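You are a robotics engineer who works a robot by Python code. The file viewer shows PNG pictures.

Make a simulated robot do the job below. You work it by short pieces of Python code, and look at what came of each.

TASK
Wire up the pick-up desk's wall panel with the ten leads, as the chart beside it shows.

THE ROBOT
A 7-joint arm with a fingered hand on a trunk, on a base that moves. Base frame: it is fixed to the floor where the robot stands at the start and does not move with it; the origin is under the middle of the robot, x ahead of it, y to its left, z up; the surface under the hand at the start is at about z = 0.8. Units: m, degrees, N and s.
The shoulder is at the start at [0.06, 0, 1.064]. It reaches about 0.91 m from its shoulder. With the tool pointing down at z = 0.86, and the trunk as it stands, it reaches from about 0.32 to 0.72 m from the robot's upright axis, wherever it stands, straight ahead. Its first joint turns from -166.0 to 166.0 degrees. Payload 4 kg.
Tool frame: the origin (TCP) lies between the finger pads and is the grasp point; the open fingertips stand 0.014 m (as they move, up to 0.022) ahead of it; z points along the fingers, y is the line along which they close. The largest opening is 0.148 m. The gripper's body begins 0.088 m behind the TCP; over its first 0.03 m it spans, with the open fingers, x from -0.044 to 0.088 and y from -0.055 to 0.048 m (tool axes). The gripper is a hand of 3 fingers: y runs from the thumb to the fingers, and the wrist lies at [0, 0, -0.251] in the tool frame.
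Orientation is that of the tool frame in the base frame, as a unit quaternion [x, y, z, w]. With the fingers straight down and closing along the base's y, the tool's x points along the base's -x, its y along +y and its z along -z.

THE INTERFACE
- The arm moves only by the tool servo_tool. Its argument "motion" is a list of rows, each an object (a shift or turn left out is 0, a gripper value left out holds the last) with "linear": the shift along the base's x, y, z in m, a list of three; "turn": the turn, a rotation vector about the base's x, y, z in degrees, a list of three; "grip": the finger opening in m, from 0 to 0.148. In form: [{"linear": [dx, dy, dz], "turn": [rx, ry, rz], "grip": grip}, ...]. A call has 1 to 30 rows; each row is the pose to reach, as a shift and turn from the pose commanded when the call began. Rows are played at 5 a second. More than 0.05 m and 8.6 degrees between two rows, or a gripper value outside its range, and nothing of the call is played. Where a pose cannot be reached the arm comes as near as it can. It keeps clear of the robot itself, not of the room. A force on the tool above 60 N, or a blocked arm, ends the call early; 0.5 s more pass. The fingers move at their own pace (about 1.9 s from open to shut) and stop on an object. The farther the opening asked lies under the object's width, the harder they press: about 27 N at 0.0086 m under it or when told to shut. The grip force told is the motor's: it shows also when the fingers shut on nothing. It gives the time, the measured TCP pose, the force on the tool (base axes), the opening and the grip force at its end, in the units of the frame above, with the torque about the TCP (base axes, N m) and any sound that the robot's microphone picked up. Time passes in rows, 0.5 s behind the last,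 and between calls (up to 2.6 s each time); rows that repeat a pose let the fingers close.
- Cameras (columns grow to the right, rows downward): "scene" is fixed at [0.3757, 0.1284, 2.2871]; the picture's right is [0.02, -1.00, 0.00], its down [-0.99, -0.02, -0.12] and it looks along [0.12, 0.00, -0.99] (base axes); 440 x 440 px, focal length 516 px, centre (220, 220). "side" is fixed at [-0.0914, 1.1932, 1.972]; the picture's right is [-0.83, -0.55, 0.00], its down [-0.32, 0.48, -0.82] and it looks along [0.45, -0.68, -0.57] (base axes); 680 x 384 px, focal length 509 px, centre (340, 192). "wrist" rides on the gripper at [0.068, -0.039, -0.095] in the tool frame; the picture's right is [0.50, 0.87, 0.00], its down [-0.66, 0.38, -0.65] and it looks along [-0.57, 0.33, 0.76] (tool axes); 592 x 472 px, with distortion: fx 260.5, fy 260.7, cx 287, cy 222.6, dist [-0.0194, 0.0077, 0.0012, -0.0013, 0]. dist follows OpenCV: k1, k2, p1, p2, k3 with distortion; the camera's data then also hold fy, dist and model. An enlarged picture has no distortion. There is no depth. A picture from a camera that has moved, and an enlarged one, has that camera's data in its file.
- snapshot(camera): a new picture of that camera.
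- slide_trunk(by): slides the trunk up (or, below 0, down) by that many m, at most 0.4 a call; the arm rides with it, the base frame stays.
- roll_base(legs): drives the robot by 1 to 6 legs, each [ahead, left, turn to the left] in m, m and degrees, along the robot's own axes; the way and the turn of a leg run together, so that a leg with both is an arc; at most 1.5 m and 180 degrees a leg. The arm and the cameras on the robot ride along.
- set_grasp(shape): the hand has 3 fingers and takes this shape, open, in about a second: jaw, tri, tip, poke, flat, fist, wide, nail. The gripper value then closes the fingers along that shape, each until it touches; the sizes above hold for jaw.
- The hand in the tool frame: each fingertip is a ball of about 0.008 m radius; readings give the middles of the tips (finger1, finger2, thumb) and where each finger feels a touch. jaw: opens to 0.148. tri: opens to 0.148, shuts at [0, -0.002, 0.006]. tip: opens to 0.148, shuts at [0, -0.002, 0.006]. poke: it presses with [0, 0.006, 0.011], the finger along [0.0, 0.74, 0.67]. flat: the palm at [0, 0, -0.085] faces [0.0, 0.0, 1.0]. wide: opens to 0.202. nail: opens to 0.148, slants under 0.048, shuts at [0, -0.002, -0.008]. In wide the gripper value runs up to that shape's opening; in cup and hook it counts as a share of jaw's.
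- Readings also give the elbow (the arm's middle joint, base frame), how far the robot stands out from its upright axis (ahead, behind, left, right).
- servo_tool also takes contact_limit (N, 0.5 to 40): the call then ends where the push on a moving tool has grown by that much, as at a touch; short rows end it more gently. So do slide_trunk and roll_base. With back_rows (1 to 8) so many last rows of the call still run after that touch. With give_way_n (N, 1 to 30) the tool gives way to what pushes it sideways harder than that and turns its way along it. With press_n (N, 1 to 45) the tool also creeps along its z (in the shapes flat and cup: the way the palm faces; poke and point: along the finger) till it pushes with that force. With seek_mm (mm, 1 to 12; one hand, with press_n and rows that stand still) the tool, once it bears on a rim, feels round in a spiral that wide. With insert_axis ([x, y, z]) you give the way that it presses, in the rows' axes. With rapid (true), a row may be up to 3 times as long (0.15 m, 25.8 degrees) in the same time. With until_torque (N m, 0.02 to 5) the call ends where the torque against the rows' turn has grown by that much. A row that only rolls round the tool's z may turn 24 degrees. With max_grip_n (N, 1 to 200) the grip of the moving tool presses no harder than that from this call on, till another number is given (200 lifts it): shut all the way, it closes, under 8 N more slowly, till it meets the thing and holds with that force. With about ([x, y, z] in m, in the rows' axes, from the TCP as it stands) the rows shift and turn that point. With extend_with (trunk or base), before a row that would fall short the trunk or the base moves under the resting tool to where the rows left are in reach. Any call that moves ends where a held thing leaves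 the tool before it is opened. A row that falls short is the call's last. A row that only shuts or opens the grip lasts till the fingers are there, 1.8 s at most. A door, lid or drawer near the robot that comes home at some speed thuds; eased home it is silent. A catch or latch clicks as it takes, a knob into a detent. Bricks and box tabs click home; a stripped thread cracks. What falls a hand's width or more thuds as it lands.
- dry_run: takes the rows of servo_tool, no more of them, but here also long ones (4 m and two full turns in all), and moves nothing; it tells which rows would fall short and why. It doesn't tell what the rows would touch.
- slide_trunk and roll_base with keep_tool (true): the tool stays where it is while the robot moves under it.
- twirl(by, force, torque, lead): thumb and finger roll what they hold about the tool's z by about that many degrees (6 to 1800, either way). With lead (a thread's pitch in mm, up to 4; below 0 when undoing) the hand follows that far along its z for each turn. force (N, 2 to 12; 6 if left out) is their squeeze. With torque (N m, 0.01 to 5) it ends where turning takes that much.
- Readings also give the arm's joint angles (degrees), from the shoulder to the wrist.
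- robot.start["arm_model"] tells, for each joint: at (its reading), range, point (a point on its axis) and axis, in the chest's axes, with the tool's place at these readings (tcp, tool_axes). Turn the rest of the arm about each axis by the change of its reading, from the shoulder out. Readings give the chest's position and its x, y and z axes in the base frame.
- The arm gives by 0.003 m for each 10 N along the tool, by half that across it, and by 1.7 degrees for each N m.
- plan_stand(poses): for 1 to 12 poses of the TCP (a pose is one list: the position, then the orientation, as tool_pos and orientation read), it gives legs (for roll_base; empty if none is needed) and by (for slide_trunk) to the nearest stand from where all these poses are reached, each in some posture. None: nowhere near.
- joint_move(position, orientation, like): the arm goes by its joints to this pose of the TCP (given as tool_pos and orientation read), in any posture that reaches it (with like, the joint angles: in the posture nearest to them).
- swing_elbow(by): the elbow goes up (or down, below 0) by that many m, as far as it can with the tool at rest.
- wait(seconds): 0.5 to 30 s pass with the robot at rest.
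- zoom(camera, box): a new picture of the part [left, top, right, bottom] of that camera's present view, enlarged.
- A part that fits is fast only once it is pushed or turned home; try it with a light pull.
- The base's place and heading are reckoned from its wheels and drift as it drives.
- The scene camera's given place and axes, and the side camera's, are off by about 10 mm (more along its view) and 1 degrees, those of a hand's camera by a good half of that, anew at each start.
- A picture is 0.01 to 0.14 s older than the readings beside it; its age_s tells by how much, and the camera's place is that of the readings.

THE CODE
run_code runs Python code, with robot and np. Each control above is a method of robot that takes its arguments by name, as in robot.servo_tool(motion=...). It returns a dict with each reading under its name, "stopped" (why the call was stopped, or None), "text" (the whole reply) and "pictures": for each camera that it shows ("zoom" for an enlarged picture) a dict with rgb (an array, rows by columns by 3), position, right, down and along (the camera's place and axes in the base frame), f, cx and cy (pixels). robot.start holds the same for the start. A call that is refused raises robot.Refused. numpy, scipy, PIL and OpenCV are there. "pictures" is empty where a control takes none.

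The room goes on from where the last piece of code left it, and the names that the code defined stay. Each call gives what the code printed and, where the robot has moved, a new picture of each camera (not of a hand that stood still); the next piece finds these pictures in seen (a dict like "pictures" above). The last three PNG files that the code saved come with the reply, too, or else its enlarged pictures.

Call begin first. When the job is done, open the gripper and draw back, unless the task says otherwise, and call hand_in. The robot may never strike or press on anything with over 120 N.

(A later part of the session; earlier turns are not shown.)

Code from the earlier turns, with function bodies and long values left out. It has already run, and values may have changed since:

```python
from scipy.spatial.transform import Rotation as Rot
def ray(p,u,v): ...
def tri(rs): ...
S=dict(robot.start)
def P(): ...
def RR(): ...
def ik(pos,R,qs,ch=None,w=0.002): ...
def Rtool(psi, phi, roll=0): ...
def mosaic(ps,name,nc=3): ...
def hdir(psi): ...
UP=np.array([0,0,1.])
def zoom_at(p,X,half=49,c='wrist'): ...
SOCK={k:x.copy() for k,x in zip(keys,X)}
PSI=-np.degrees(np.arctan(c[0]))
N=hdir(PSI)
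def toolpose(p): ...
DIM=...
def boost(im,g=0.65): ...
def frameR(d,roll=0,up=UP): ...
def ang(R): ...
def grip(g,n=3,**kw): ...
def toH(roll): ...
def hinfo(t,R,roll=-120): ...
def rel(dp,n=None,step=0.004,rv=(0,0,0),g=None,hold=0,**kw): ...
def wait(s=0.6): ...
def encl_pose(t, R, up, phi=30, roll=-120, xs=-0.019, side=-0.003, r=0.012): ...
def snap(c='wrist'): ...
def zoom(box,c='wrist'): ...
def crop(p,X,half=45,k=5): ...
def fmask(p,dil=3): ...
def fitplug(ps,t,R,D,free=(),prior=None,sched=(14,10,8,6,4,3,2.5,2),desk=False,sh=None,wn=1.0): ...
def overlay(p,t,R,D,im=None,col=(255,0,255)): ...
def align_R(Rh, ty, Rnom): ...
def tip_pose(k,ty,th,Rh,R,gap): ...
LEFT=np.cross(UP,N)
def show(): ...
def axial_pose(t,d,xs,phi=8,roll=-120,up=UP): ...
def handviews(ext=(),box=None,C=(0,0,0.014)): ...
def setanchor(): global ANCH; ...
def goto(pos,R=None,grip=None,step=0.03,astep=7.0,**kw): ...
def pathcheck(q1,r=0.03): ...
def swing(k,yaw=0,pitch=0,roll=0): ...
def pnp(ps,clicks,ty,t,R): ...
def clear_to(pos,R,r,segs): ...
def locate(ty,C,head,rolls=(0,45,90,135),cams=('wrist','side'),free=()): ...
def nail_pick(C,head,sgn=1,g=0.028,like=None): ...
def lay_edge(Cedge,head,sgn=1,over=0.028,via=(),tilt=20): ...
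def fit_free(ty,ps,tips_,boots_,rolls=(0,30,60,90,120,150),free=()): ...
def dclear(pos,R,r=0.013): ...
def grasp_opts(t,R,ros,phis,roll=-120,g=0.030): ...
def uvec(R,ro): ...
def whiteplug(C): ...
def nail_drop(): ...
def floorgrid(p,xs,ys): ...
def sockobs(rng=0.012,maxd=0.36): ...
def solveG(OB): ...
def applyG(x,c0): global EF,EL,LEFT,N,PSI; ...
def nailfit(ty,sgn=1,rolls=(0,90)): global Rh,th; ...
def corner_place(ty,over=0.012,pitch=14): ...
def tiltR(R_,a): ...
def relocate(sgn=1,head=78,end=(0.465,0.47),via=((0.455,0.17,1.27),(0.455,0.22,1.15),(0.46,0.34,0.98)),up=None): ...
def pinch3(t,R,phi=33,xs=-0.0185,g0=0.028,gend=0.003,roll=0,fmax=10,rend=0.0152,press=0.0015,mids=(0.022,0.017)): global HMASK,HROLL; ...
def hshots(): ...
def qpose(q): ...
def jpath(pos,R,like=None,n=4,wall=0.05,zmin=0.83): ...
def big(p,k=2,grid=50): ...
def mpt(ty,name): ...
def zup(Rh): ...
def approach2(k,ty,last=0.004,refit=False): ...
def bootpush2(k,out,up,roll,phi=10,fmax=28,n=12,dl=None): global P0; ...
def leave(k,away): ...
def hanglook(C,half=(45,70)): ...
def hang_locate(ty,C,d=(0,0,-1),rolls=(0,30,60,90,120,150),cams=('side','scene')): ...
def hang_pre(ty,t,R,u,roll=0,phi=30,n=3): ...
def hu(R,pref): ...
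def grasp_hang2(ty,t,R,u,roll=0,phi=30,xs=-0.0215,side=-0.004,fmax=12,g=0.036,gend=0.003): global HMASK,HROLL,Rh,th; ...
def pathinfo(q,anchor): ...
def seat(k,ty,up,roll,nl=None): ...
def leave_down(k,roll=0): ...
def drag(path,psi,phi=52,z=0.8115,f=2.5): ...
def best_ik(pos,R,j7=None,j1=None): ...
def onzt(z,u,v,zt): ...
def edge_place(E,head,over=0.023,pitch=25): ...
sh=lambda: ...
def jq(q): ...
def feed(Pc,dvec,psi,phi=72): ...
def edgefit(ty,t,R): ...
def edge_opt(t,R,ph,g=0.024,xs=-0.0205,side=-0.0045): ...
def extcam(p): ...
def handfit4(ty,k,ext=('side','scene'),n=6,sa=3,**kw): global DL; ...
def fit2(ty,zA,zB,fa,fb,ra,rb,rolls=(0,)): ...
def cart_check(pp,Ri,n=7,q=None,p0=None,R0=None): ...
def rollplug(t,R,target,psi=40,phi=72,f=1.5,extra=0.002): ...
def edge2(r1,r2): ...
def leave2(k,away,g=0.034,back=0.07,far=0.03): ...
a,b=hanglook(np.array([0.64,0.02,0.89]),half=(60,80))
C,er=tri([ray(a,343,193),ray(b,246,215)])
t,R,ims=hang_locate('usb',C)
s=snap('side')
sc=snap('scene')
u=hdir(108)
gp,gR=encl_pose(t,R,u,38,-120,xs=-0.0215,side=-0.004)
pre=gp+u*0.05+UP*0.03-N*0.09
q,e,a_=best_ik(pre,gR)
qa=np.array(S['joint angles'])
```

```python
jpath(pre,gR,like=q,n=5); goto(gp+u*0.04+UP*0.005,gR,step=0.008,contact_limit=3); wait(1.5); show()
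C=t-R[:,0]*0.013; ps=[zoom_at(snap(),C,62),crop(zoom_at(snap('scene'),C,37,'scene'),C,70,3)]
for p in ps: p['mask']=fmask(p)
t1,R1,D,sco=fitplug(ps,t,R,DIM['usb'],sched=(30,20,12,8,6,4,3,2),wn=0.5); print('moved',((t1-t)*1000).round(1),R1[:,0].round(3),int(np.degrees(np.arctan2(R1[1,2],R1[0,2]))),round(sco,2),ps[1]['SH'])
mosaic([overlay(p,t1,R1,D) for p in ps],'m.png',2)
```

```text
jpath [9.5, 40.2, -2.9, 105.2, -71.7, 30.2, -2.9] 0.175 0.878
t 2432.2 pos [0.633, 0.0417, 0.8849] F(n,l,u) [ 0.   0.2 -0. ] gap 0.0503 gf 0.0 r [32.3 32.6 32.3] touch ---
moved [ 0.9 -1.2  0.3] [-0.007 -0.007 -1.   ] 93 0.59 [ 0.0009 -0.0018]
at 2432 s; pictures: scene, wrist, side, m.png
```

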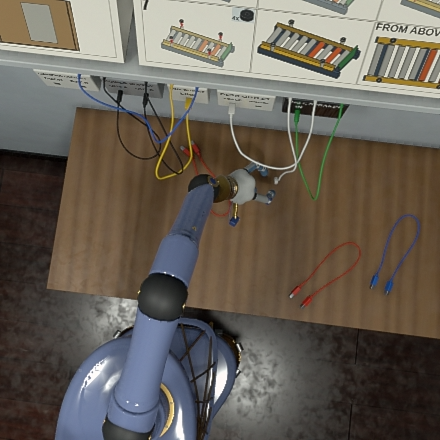

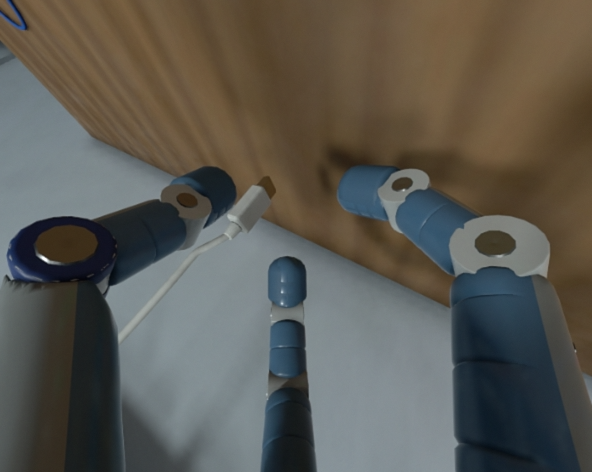

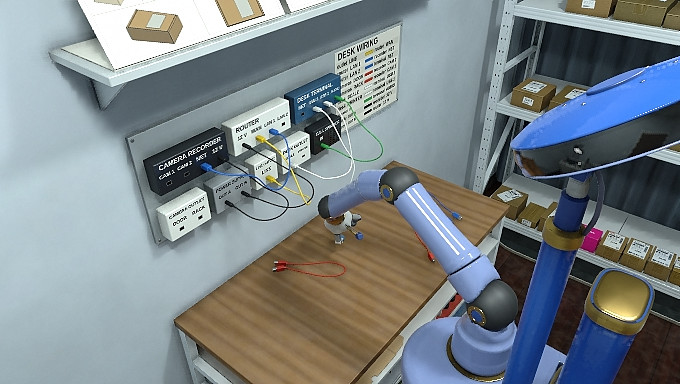

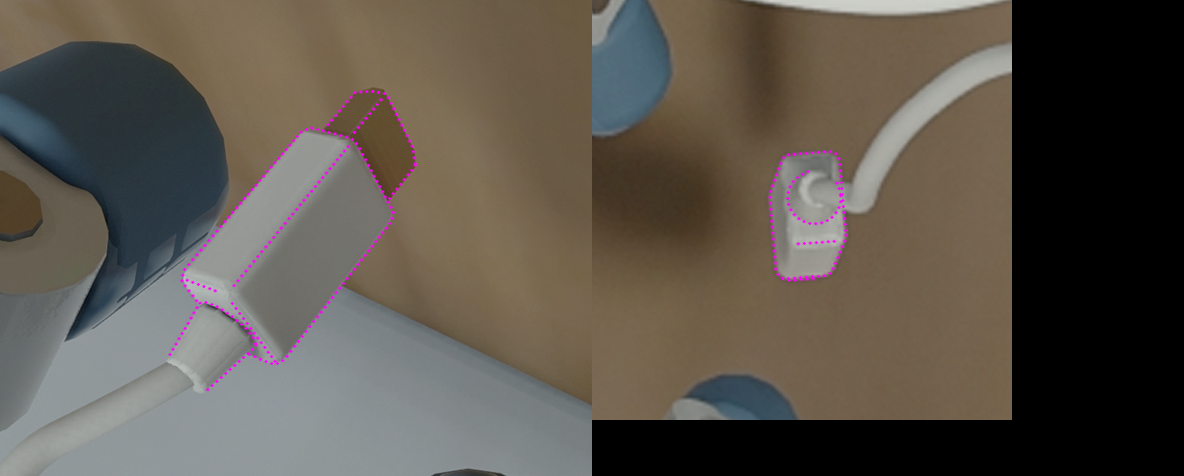

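```python
u=hdir(103)
ims=grasp_hang2('usb',t1,R1,u,-120,phi=36,xs=-0.021,side=-0.003,fmax=10,g=0.036,gend=0.004); mosaic(ims,'m.png',3); print(S['joint angles'])
```

```text
t 2440.6 pos [0.6475, 0.004, 0.8789] F(n,l,u) [ 0.2  0.1 -0.2] gap 0.0069 gf 6.7 r [9.2 4.4 8.9] touch XXX
nominal front(fwd,left,up) [19.97  0.5   6.85] yaw,tilt,roll [ 0.2 36.1  9.9]
t 2443.6 pos [0.6475, 0.004, 0.8789] F(n,l,u) [ 0.  -0.   0.1] gap 0.0057 gf 6.5 r [8.2 3.1 8.9] touch XXX
[17.5, 61.4, 6.5, 66.1, -55.0, 44.4, -26.7]
at 2444 s; pictures: scene, wrist, side, m.png
```

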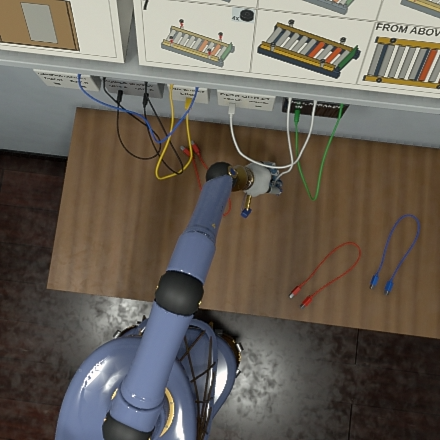

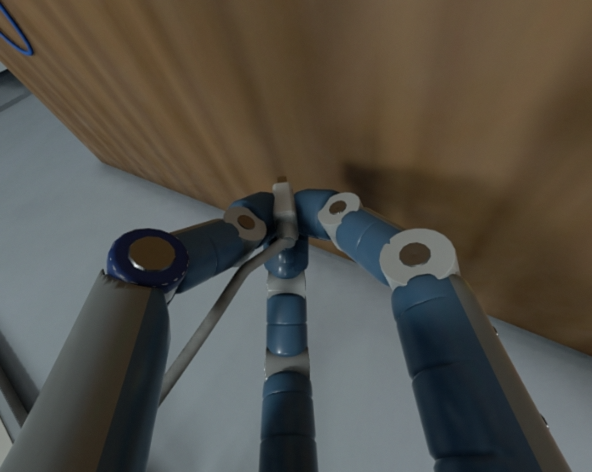

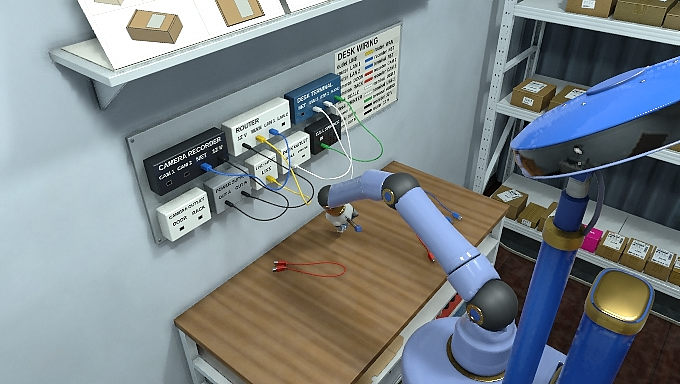

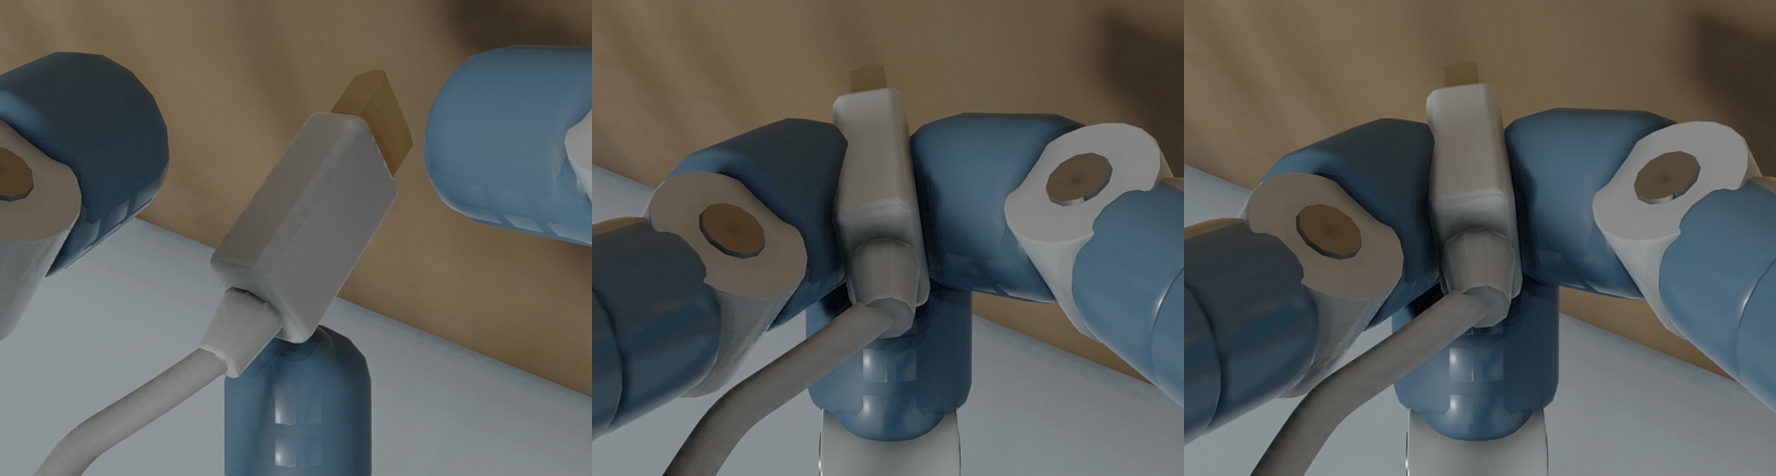

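```python
grip(0.02,3,max_grip_n=200); grip(0.045,3); wait(1); goto(P()+u*0.035+UP*0.004,RR(),step=0.006,contact_limit=3); wait(8); show()
ps=[zoom_at(snap(),C,62),crop(zoom_at(snap('scene'),C,37,'scene'),C,70,3)]
for p in ps: p['mask']=fmask(p)
res=[]
for ro in (0,25,-25):
    t_,R_,D,sco=fitplug(ps,t1,Rot.from_rotvec([0,0,np.radians(ro)]).as_matrix()@R1,DIM['usb'],sched=(30,20,12,8,6,4,3,2),wn=0.5); res.append((sco,t_,R_,[p['SH'].copy() for p in ps]))
sco,t2,R2,SH=max(res,key=lambda r:r[0])
for p,s_ in zip(ps,SH): p['SH']=s_
print('moved',((t2-t1)*1000).round(1),R2[:,0].round(3),int(np.degrees(np.arctan2(R2[1,2],R2[0,2]))),round(sco,2),ps[1]['SH'])
mosaic([overlay(p,t2,R2,D) for p in ps],'m.png',2)
```

```text
t 2457.1 pos [0.6392, 0.0378, 0.8839] F(n,l,u) [-0.  0.  0.] gap 0.0453 gf 0.1 r [29.9 29.8 30.5] touch ---
moved [ 2.9  2.9 -4.4] [-0.019  0.083 -0.996] 115 0.29 [-0.0016 -0.0006]
at 2457 s; pictures: scene, wrist, side, m.png
```

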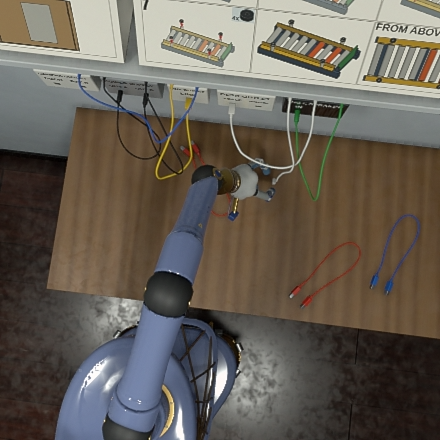

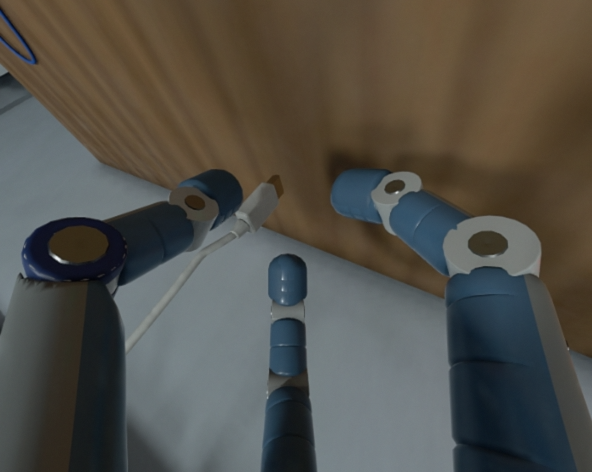

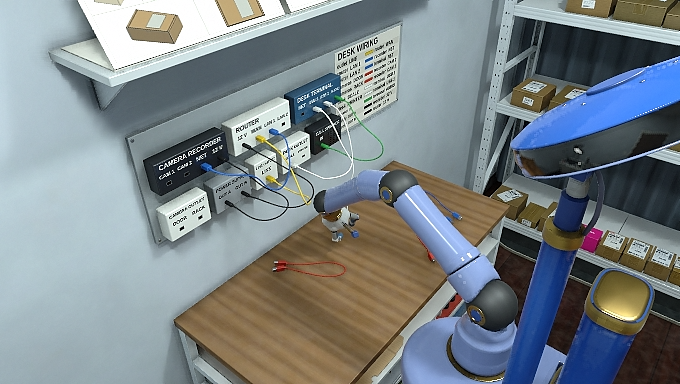

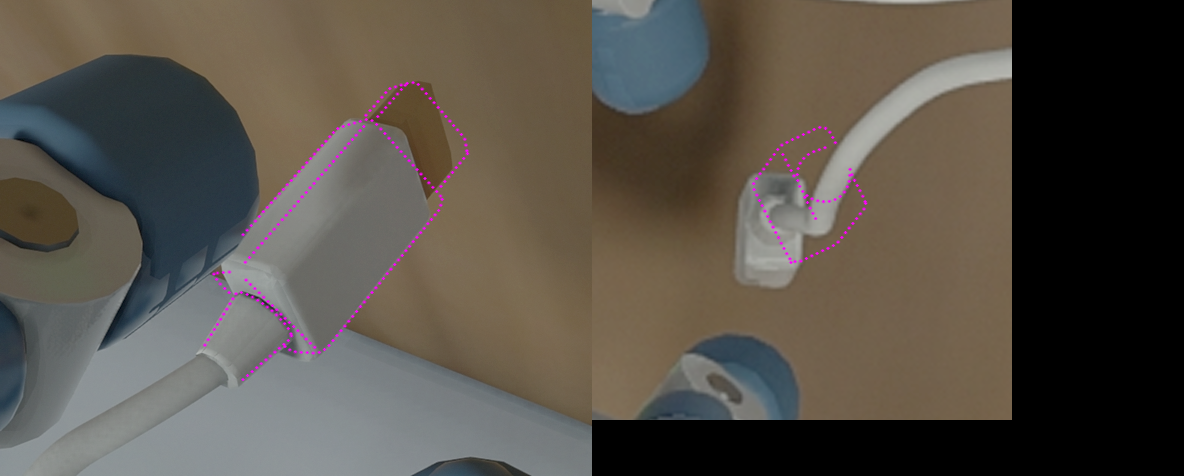

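```python
for p in ps: p['SH']=np.zeros(2)
C,er=tri([ray(ps[0],325,238),ray(ps[1],178,228)]); print(C,er)
t2,R2,D,sco=fitplug(ps,C-UP*0.013,Rot.from_rotvec([0,0,np.radians(-6)]).as_matrix()@R1,DIM['usb'],sched=(20,12,8,6,4,3,2),wn=0.5)
print('moved',((t2-t1)*1000).round(1),R2[:,0].round(3),int(np.degrees(np.arctan2(R2[1,2],R2[0,2]))),round(sco,2),ps[1]['SH'])
mosaic([overlay(p,t2,R2,D) for p in ps],'m.png',2)
```

```text
[0.6457 0.0062 0.8711] [np.float64(0.0005568017934914062), np.float64(0.0005568017934916768)]
moved [-0.3  6.7 -1.2] [ 0.083 -0.016 -0.996] 84 0.61 [-0.0001 -0.0021]
at 2457 s; pictures: m.png
```

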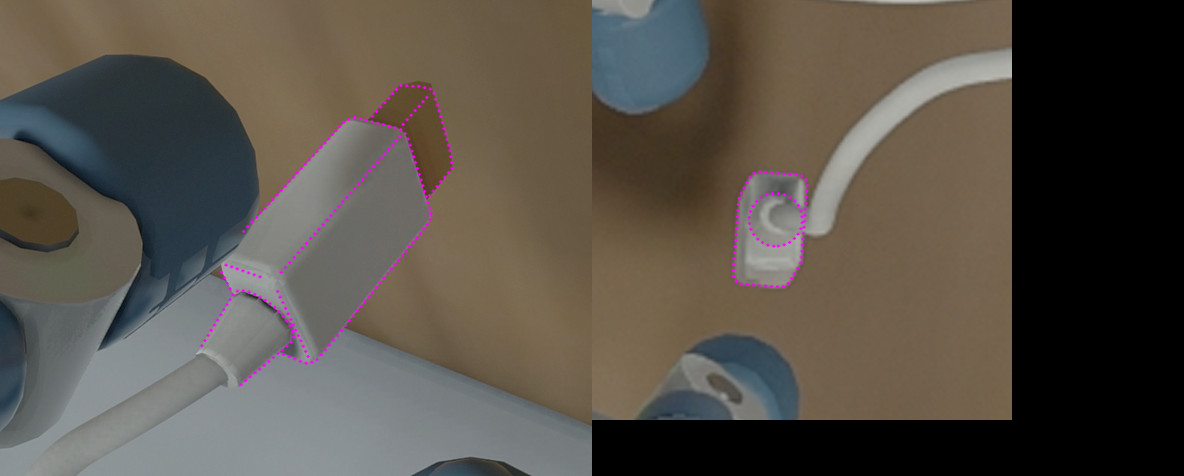

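```python
u=hdir(91); Rz=R2.copy(); Rz=frameR(np.array([0.02,-0.005,-1.]),0,up=hdir(84)); t3=C-UP*0.013+np.array([0.0005,0,-0.0008])
gp,gR=encl_pose(t3,Rz,u,26,-120,xs=-0.021,side=-0.0065); print(ik(gp,gR,S['joint angles']),(gp-gR.apply([0,0,0.251])).round(3))
goto(gp+u*0.04,gR,step=0.004,astep=2,contact_limit=2); wait(4); show()
ps=[zoom_at(snap(),C,62),crop(zoom_at(snap('scene'),C,37,'scene'),C,70,3)]
for p in ps: p['mask']=fmask(p)
t4,R4,D,sco=fitplug(ps,t3,Rz,DIM['usb'],sched=(30,20,12,8,6,4,3,2),wn=0.5)
print('moved',((t4-t3)*1000).round(1),R4[:,0].round(3),int(np.degrees(np.arctan2(R4[1,2],R4[0,2]))),round(sco,2),ps[1]['SH'])
mosaic([overlay(p,t4,R4,D) for p in ps],'m.png',2)
```

```text
(array([ 21.7156,  66.2054,  13.4456,  52.1084, -43.5899,  57.4193, -31.7224]), np.float64(7.301833956230077e-06), np.float64(0.0033267926803227476)) [0.639 0.119 1.105]
t 2463.2 pos [0.6447, 0.048, 0.8795] F(n,l,u) [-0.1 -0.  -0.1] gap 0.0453 gf 0.1 r [29.9 29.8 30.5] touch ---
moved [ 1.9 -1.3 -0.3] [ 0.084 -0.021 -0.996] 84 0.59 [ 0.0007 -0.0017]
at 2463 s; pictures: scene, wrist, side, m.png
```

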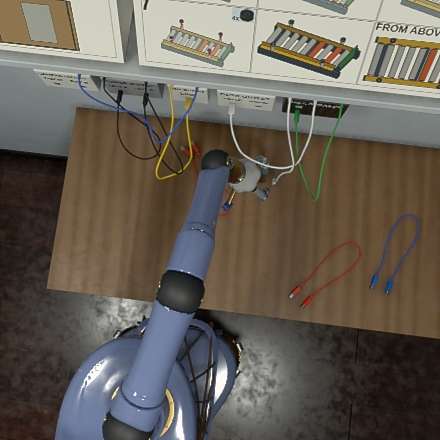

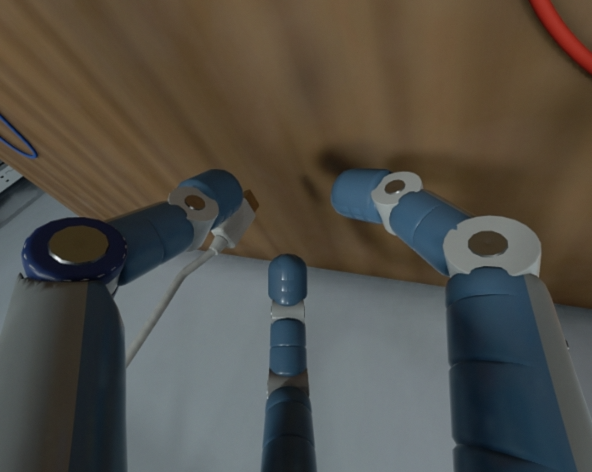

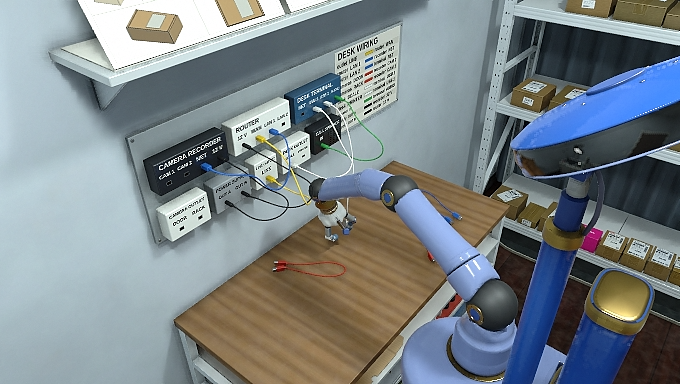

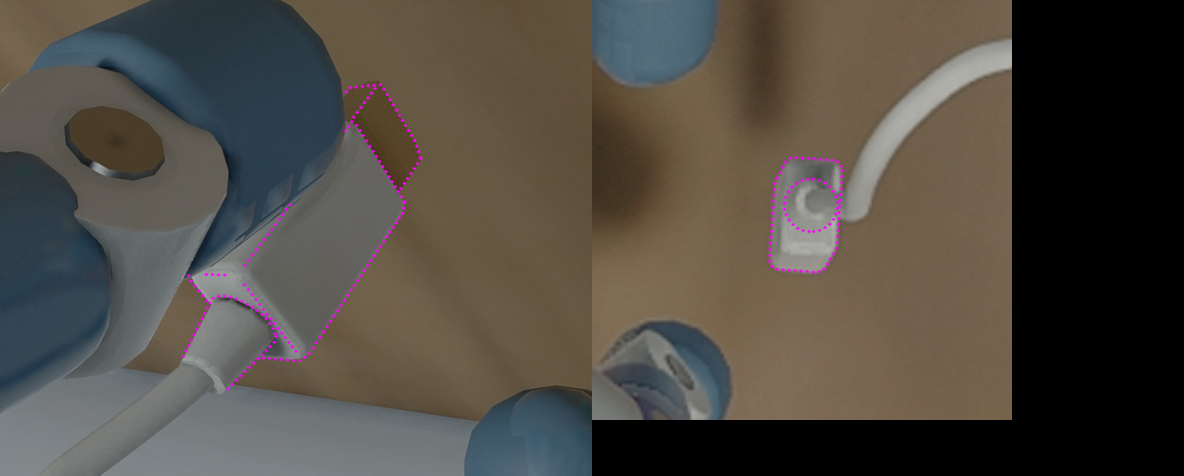

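```python
u=hdir(88); gp,gR=encl_pose(t4,R4,u,26,-120,xs=-0.021,side=-0.0065)
goto(gp+u*0.025,gR,step=0.004,astep=2,grip=0.036); goto(gp,gR,step=0.003,contact_limit=3); wait(3); show()
ps=[zoom_at(snap(),t4-R4[:,0]*0.013,70)]; ps[0]['mask']=fmask(ps[0])
t5,R5,D,sco=fitplug(ps,t4,R4,DIM['usb'],sched=(30,20,12,8,6,4,3,2),wn=0.5); print('moved',((t5-t4)*1000).round(1),R5[:,0].round(3),int(np.degrees(np.arctan2(R5[1,2],R5[0,2]))),round(sco,2))
tp,Rt=toolpose(snap()); print(hinfo(Rt.T@(t5-tp),Rt.T@R5,-120),'| plan',hinfo(gR.inv().apply(t4-gp),gR.as_matrix().T@R4,-120))
mosaic([overlay(ps[0],t5,R5,D),overlay(ps[0],t4,R4,D)],'m.png',2)
```

```text
t 2469.8 pos [0.6474, 0.0075, 0.8787] F(n,l,u) [-0.1 -0.   0.1] gap 0.036 gf 0.1 r [25.9 25.9 25.9] touch ---
moved [-1.   0.5 -1.6] [ 0.075 -0.01  -0.997] 84 0.58
front(fwd,left,up) [21.07  1.2   8.83] yaw,tilt,roll [ 0.6 26.5  3.1] | plan front(fwd,left,up) [21.03 -0.    9.05] yaw,tilt,roll [-0.  26.   3.3]
at 2470 s; pictures: scene, wrist, side, m.png
```

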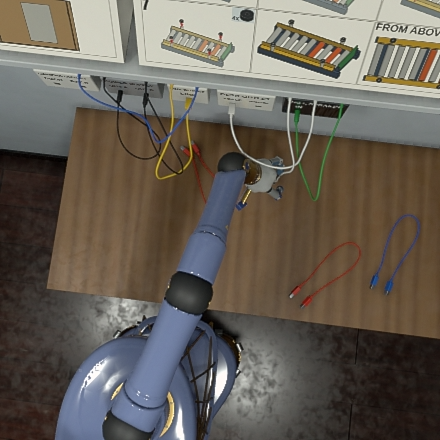

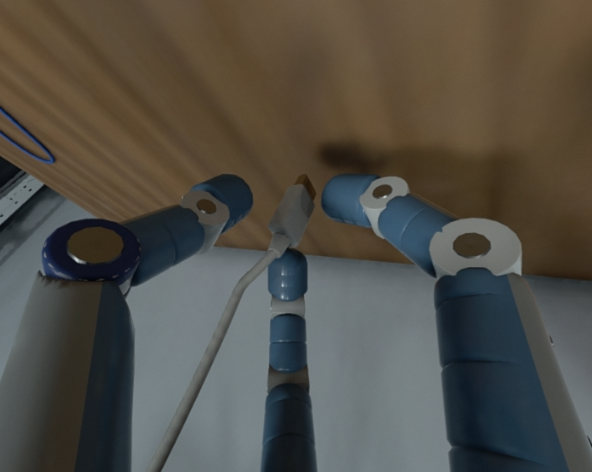

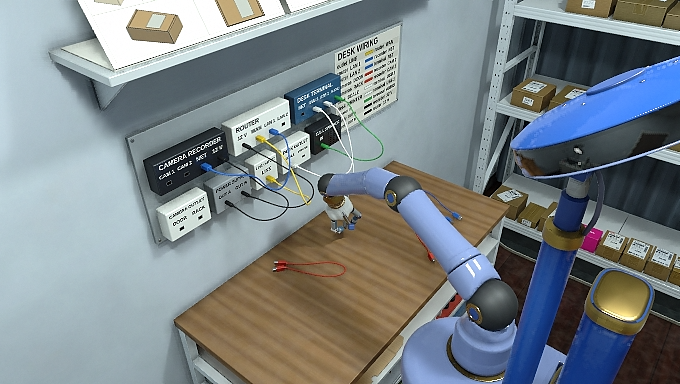

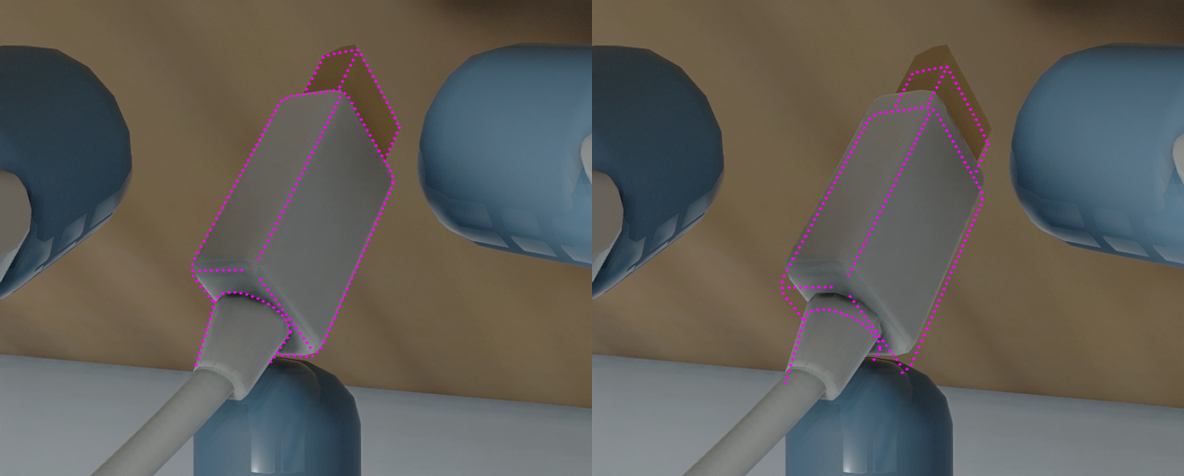

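```python
lv=RR().apply(toH(-120).T@np.array([-1,0,0.])); print(lv); rel(lv*0.001,hold=1); wait(0.5)
tp,Rt=toolpose(snap()); th,Rh=Rt.T@(t5-tp),Rt.T@R5; HMASK=None; HROLL=-120
ims=[]
for g in (0.022,0.016,0.004):
    grip(g,4,max_grip_n=6 if g>0.01 else 10); wait(0.5); show(); ims.append(boost(zoom([207,160,367,288])['rgb']))
wait(3); show(); ims.append(boost(zoom([207,160,367,288])['rgb'])); mosaic(ims,'m.png',2)
```

```text
[-0.9957  0.0374 -0.0851]
t 2472.8 pos [0.6449, 0.0055, 0.8796] F(n,l,u) [ 0.1 -0.5 -0.1] gap 0.0215 gf 0.0 r [19.  18.2 18.9] touch ---
t 2475.0 pos [0.6449, 0.0055, 0.8797] F(n,l,u) [-0.2  0.3 -0.1] gap 0.0149 gf 0.0 r [13.6 13.8 14.8] touch ---
t 2476.8 pos [0.6449, 0.0055, 0.8797] F(n,l,u) [0.2 0.  0.1] gap 0.0106 gf 8.1 r [12.4  8.9 10.4] touch XXX
t 2479.8 pos [0.6449, 0.0055, 0.8797] F(n,l,u) [-0.1 -0.   0. ] gap 0.0097 gf 9.9 r [11.9  8.4 10.4] touch XXX
at 2480 s; pictures: scene, wrist, side, m.png
```

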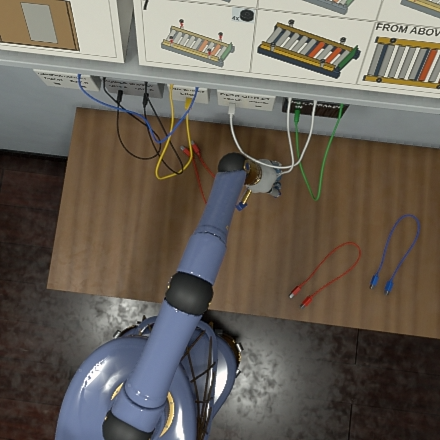

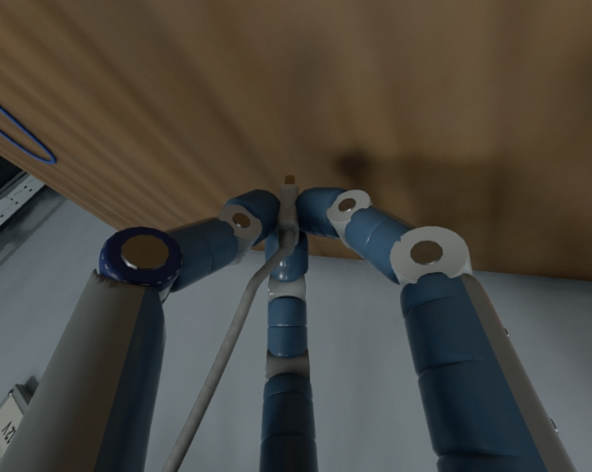

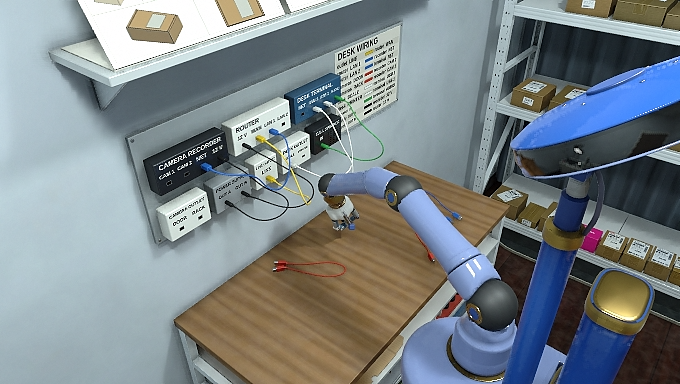

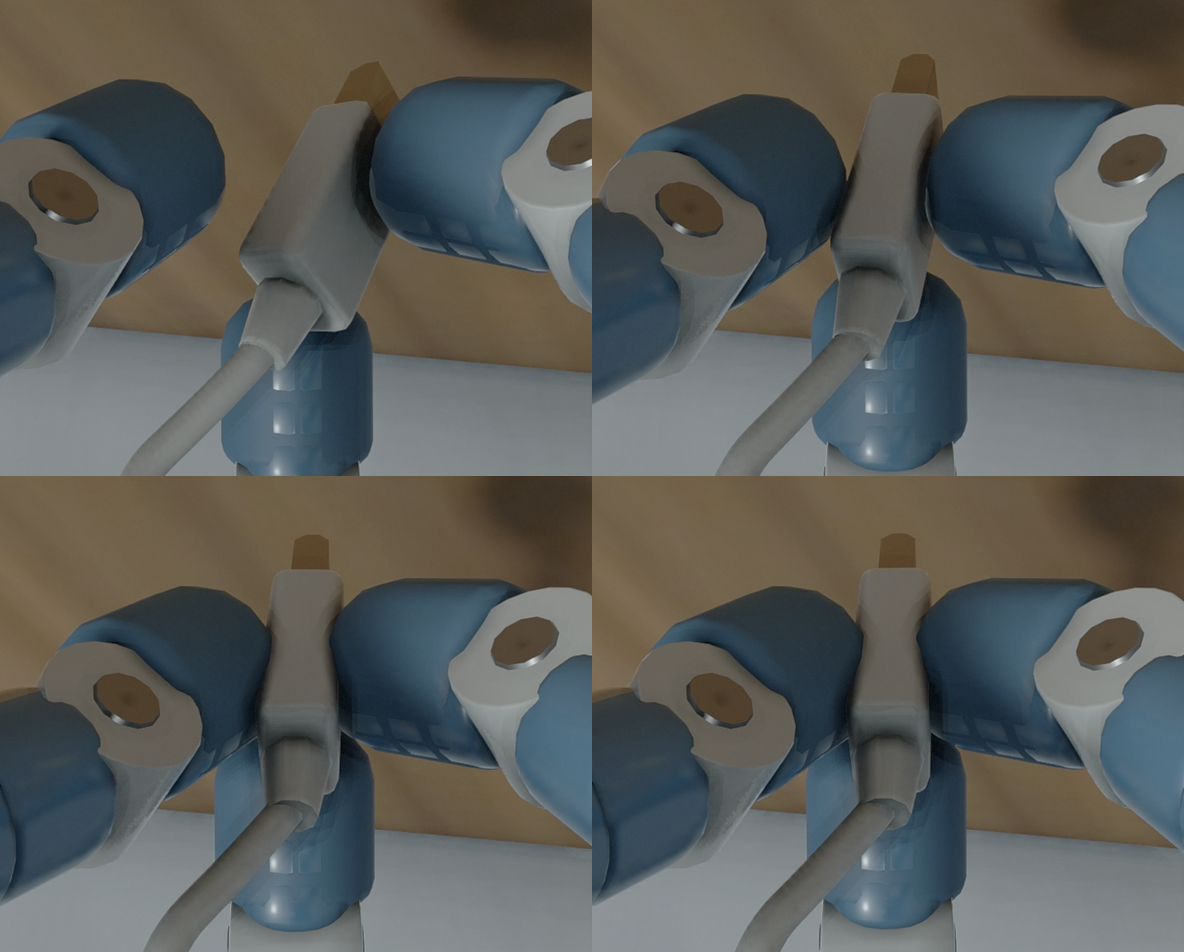

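```python
k='PRINTER'; upv=UP*np.cos(np.radians(30))+LEFT*np.sin(np.radians(30))
Rf=axial_pose(SOCK[k],N,0,8,-120,upv)[1]; pf=SOCK[k]-N*0.19+UP*0.04
p1=np.array([0.57,0.03,0.94]); goto(p1,RR(),step=0.008); show()
q=cart_check(pf,Rf,6)
```

```text
t 2482.7 pos [0.5702, 0.0315, 0.9392] F(n,l,u) [0.4 0.4 0. ] gap 0.0096 gf 10.5 r [11.9  8.4 10.4] touch XXX
[ 22.  45.   9.  84. -44.  46. -20.] 0.0 w [0.55 0.15 1.16] c [0.5  0.11 1.  ]
[ 34.  34.  16.  94. -32.  32. -19.] 0.0 w [0.5  0.12 1.21] c [0.49 0.12 1.04]
[ 52.  28.  31. 103. -18.  18. -22.] 0.0 w [0.44 0.1  1.24] c [0.49 0.13 1.07]
[ 76.  30.  56. 111. -12.   4. -20.] 0.0 w [0.39 0.1  1.24] c [0.49 0.15 1.11]
[ 91.  37.  72. 120. -11. -12. -13.] 0.0 w [0.35 0.11 1.22] c [0.5  0.16 1.15]
[ 94.  44.  80. 126.  -9. -32.  -7.] 0.0 w [0.34 0.14 1.2 ] c [0.5  0.18 1.19]
at 2483 s; pictures: scene, wrist, side
```

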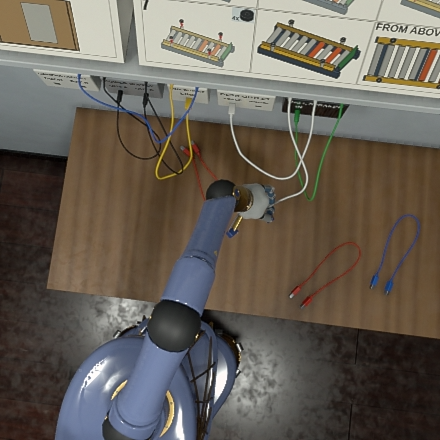

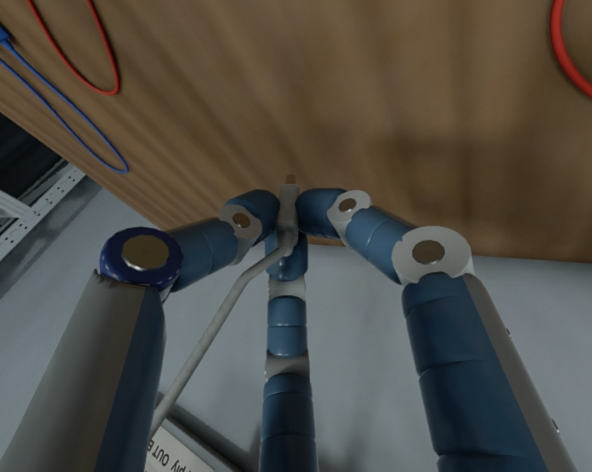

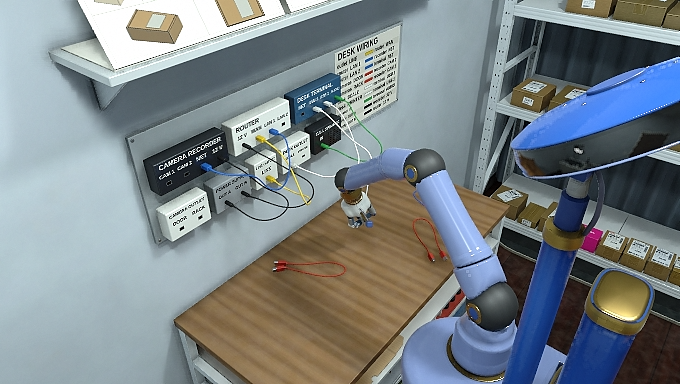

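```python
for like in ([30,15,0,120,-50,-40,40],[30,15,0,120,-130,40,100]):
    q,e,a_=ik(pf,Rf,like,w=0.01); print(q.round(0),round(e,4),pathcheck(q),pathinfo(q,SOCK['USB1']-N*0.03)); print('   end',ik(SOCK[k]-N*0.02,Rf,q,w=0.01)[0].round(0))
```

```text
[ 33.  15.   1. 126. -35. -49.  51.] 0.0 (0.122, 0.911) ([0.378, 0.355, 0.324, 0.289, 0.25, 0.216, 0.2], [[0.57, 0.03, 0.94], [0.59, 0.03, 0.95], [0.61, 0.04, 0.98], [0.62, 0.05, 1.02], [0.62, 0.06, 1.06], [0.6, 0.07, 1.12], [0.58, 0.09, 1.17]])
   end [ 23.  40.   2.  93. -27. -38.  48.]
[ 29.  15.  -3. 126. -36. -50.  52.] 0.0004 (0.122, 0.911) ([0.378, 0.354, 0.324, 0.288, 0.25, 0.216, 0.2], [[0.57, 0.03, 0.94], [0.59, 0.03, 0.95], [0.61, 0.04, 0.98], [0.62, 0.05, 1.02], [0.62, 0.06, 1.06], [0.6, 0.07, 1.12], [0.58, 0.09, 1.17]])
   end [ 21.  40.  -2.  93. -27. -39.  51.]
at 2483 s; pictures: none, as the robot has not moved
```

```python
goto(np.array([0.505,0.04,1.03]),RR(),step=0.008); pf2=pf-N*0.03+UP*0.02
q,e,a_=ik(pf2,Rf,[33,10,0,130,-35,-49,51],w=0.01); print(q.round(0),pathinfo(q,SOCK['USB1']-N*0.03))
jpath(pf2,Rf,like=q,n=5); wait(1); goto(SOCK[k]-N*0.125+UP*0.055,Rf,step=0.006,contact_limit=3); wait(1.5); show()
ps=handviews(('side','scene')); mosaic([boost(p['rgb']) for p in ps],'m.png',3)
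```

```text
[ 34.   9.  -0. 130. -40. -49.  55.] ([0.339, 0.319, 0.295, 0.267, 0.241, 0.221, 0.216], [[0.5, 0.04, 1.03], [0.53, 0.04, 1.03], [0.55, 0.04, 1.05], [0.57, 0.04, 1.07], [0.57, 0.06, 1.11], [0.57, 0.07, 1.15], [0.55, 0.09, 1.19]])
jpath [34.8, 8.9, 0.3, 130.2, -39.8, -48.5, 54.6] 0.168 1.001
t 2498.0 pos [0.645, 0.0764, 1.1891] F(n,l,u) [-0.  -0.1 -0.3] gap 0.0099 gf 10.6 r [11.9  7.6 10.4] touch XXX
at 2498 s; pictures: scene, wrist, side, m.png
```

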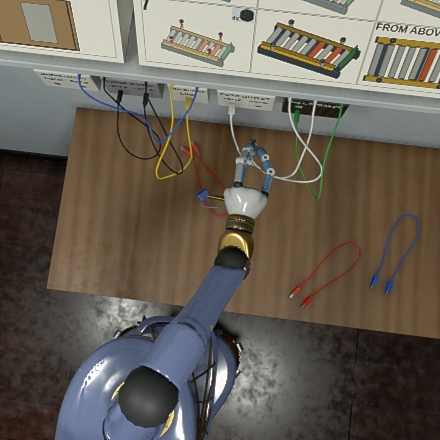

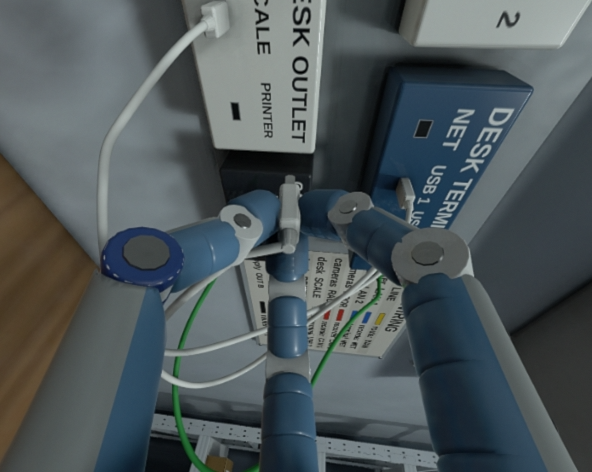

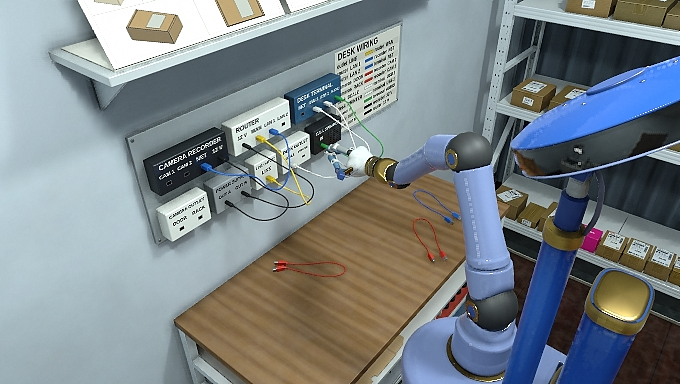

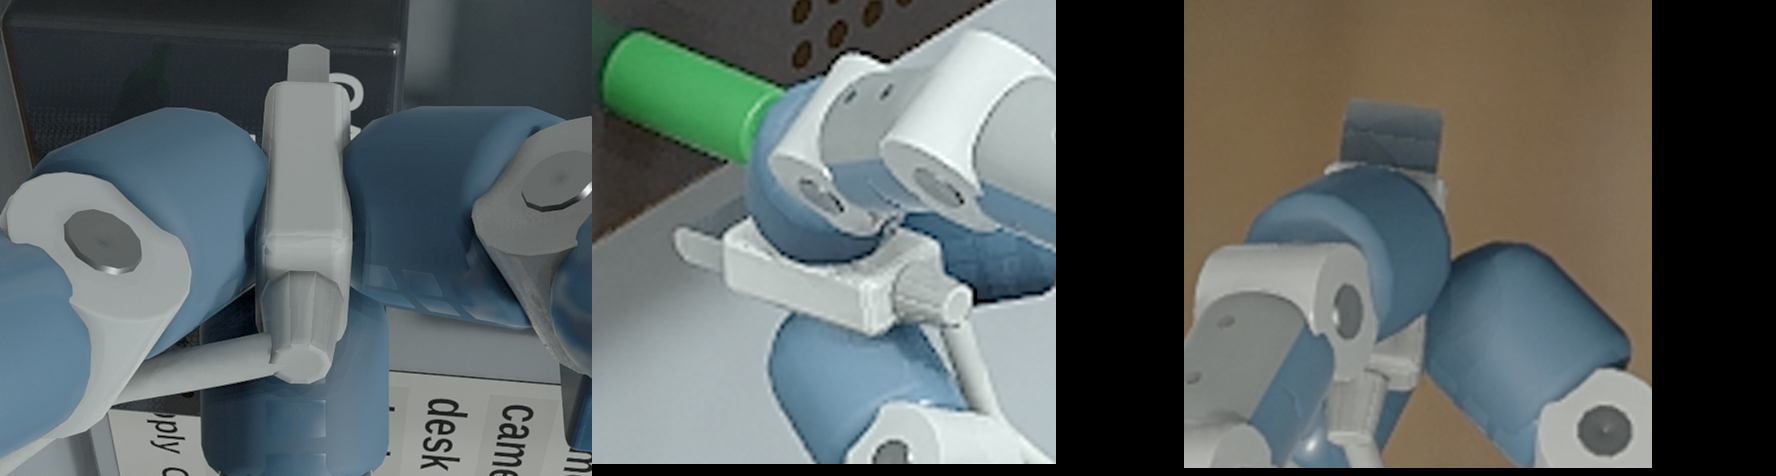

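```python
Rt=RR().as_matrix(); Rw=frameR(Rt[:,2]*0.5+N*0.5); th=np.array([0.002,0,0.022]); Rh=Rt.T@Rw
ims=handfit4('usb',k,n=14,sa=6); print(ang(RR().as_matrix()@Rh)-[PSI,0,0]); mosaic(ims,'m.png',3)
```

```text
DL [-0.4 -0.5 -1.5] ['PRINTER', 'TNET']
    front(fwd,left,up) [20.9   4.4   3.31] yaw,tilt,roll [ 1.7  2.6 31.6] 0.51 [array([0.4, 0.4]), array([0.4, 0.3])]
    front(fwd,left,up) [20.87  4.42  3.33] yaw,tilt,roll [ 1.7  2.6 31.6] 0.51 [array([0.4, 0.4]), array([0.3, 0.3])]
    front(fwd,left,up) [20.87  4.42  3.32] yaw,tilt,roll [ 1.7  2.6 31.6] 0.51 [array([0.4, 0.4]), array([0.3, 0.3])]
[-1.2153 -5.2     1.7   ]
at 2498 s; pictures: m.png
```

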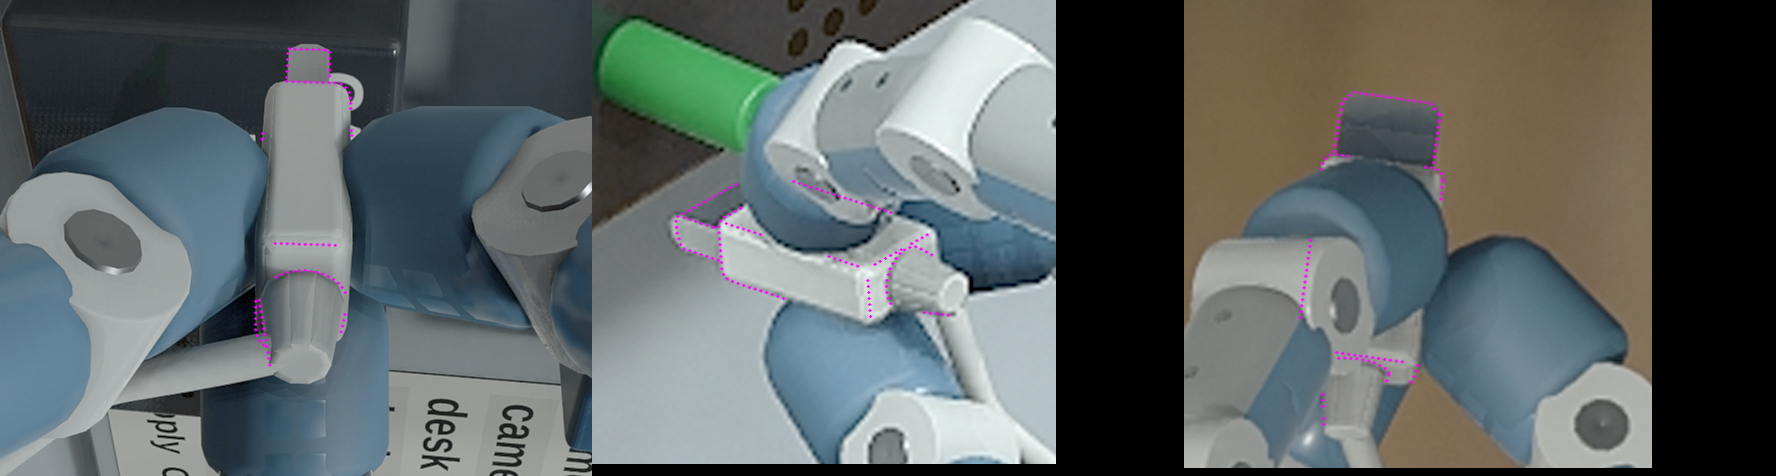

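```python
setanchor(); Ri=align_R(Rh,'usb',RR()); pp=tip_pose(k,'usb',th,Rh,Ri,0.04)
goto(pp+UP*0.045,Ri,step=0.006,astep=3,contact_limit=3); goto(pp,Ri,step=0.004,contact_limit=3); wait(1); show()
ims0=handfit4('usb',k,n=4); setanchor()
e,ims=approach2(k,'usb',last=0.004); show(); print(S['joint angles']); mosaic(ims0+ims,'m.png',2)
```

```text
t 2504.6 pos [0.6973, 0.0635, 1.1339] F(n,l,u) [ 0.3 -0.   0. ] gap 0.0099 gf 10.1 r [11.9  7.6 10.4] touch XXX
DL [-0.6  0.1 -1.5] ['PRINTER', 'TNET']
    front(fwd,left,up) [20.95  4.25  3.2 ] yaw,tilt,roll [ 0.4  1.8 31.9] 0.41 [array([-0. ,  0.3]), array([-0.2, -0.8])]
    front(fwd,left,up) [20.97  4.23  3.2 ] yaw,tilt,roll [ 0.4  1.8 31.9] 0.41 [array([-0. ,  0.3]), array([-0.2, -0.8])]
    front(fwd,left,up) [20.95  4.25  3.21] yaw,tilt,roll [ 0.4  1.8 31.9] 0.41 [array([-0. ,  0.3]), array([-0.2, -0.8])]
PRINTER: cam [ 0.9 -0.8 -1.1] ['TNET'] 1.20 | err n,l,u [15.3   0.45  1.76] | plug ypr [ 0.4 -0.1  0.3] | fit 0.00 front(fwd,left,up) [20.95  4.25  3.2 ] yaw,tilt,roll [ 0.4  1.8 31.9] gap 0.0099
PRINTER: cam [ 0.2 -1.  -1.2] ['TNET'] 0.45 | err n,l,u [ 3.5   0.33 -0.13] | plug ypr [-0.1  0.4  0.3] | fit 0.00 front(fwd,left,up) [20.95  4.25  3.2 ] yaw,tilt,roll [ 0.4  1.8 31.9] gap 0.0099
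t 2509.1 pos [0.7341, 0.0605, 1.1351] F(n,l,u) [ 0.1 -0.  -0.3] gap 0.0099 gf 10.3 r [11.9  7.6 10.4] touch XXX
[26.8, 41.0, 3.3, 95.5, -29.1, -48.5, 45.9]
at 2509 s; pictures: scene, wrist, side, m.png
```

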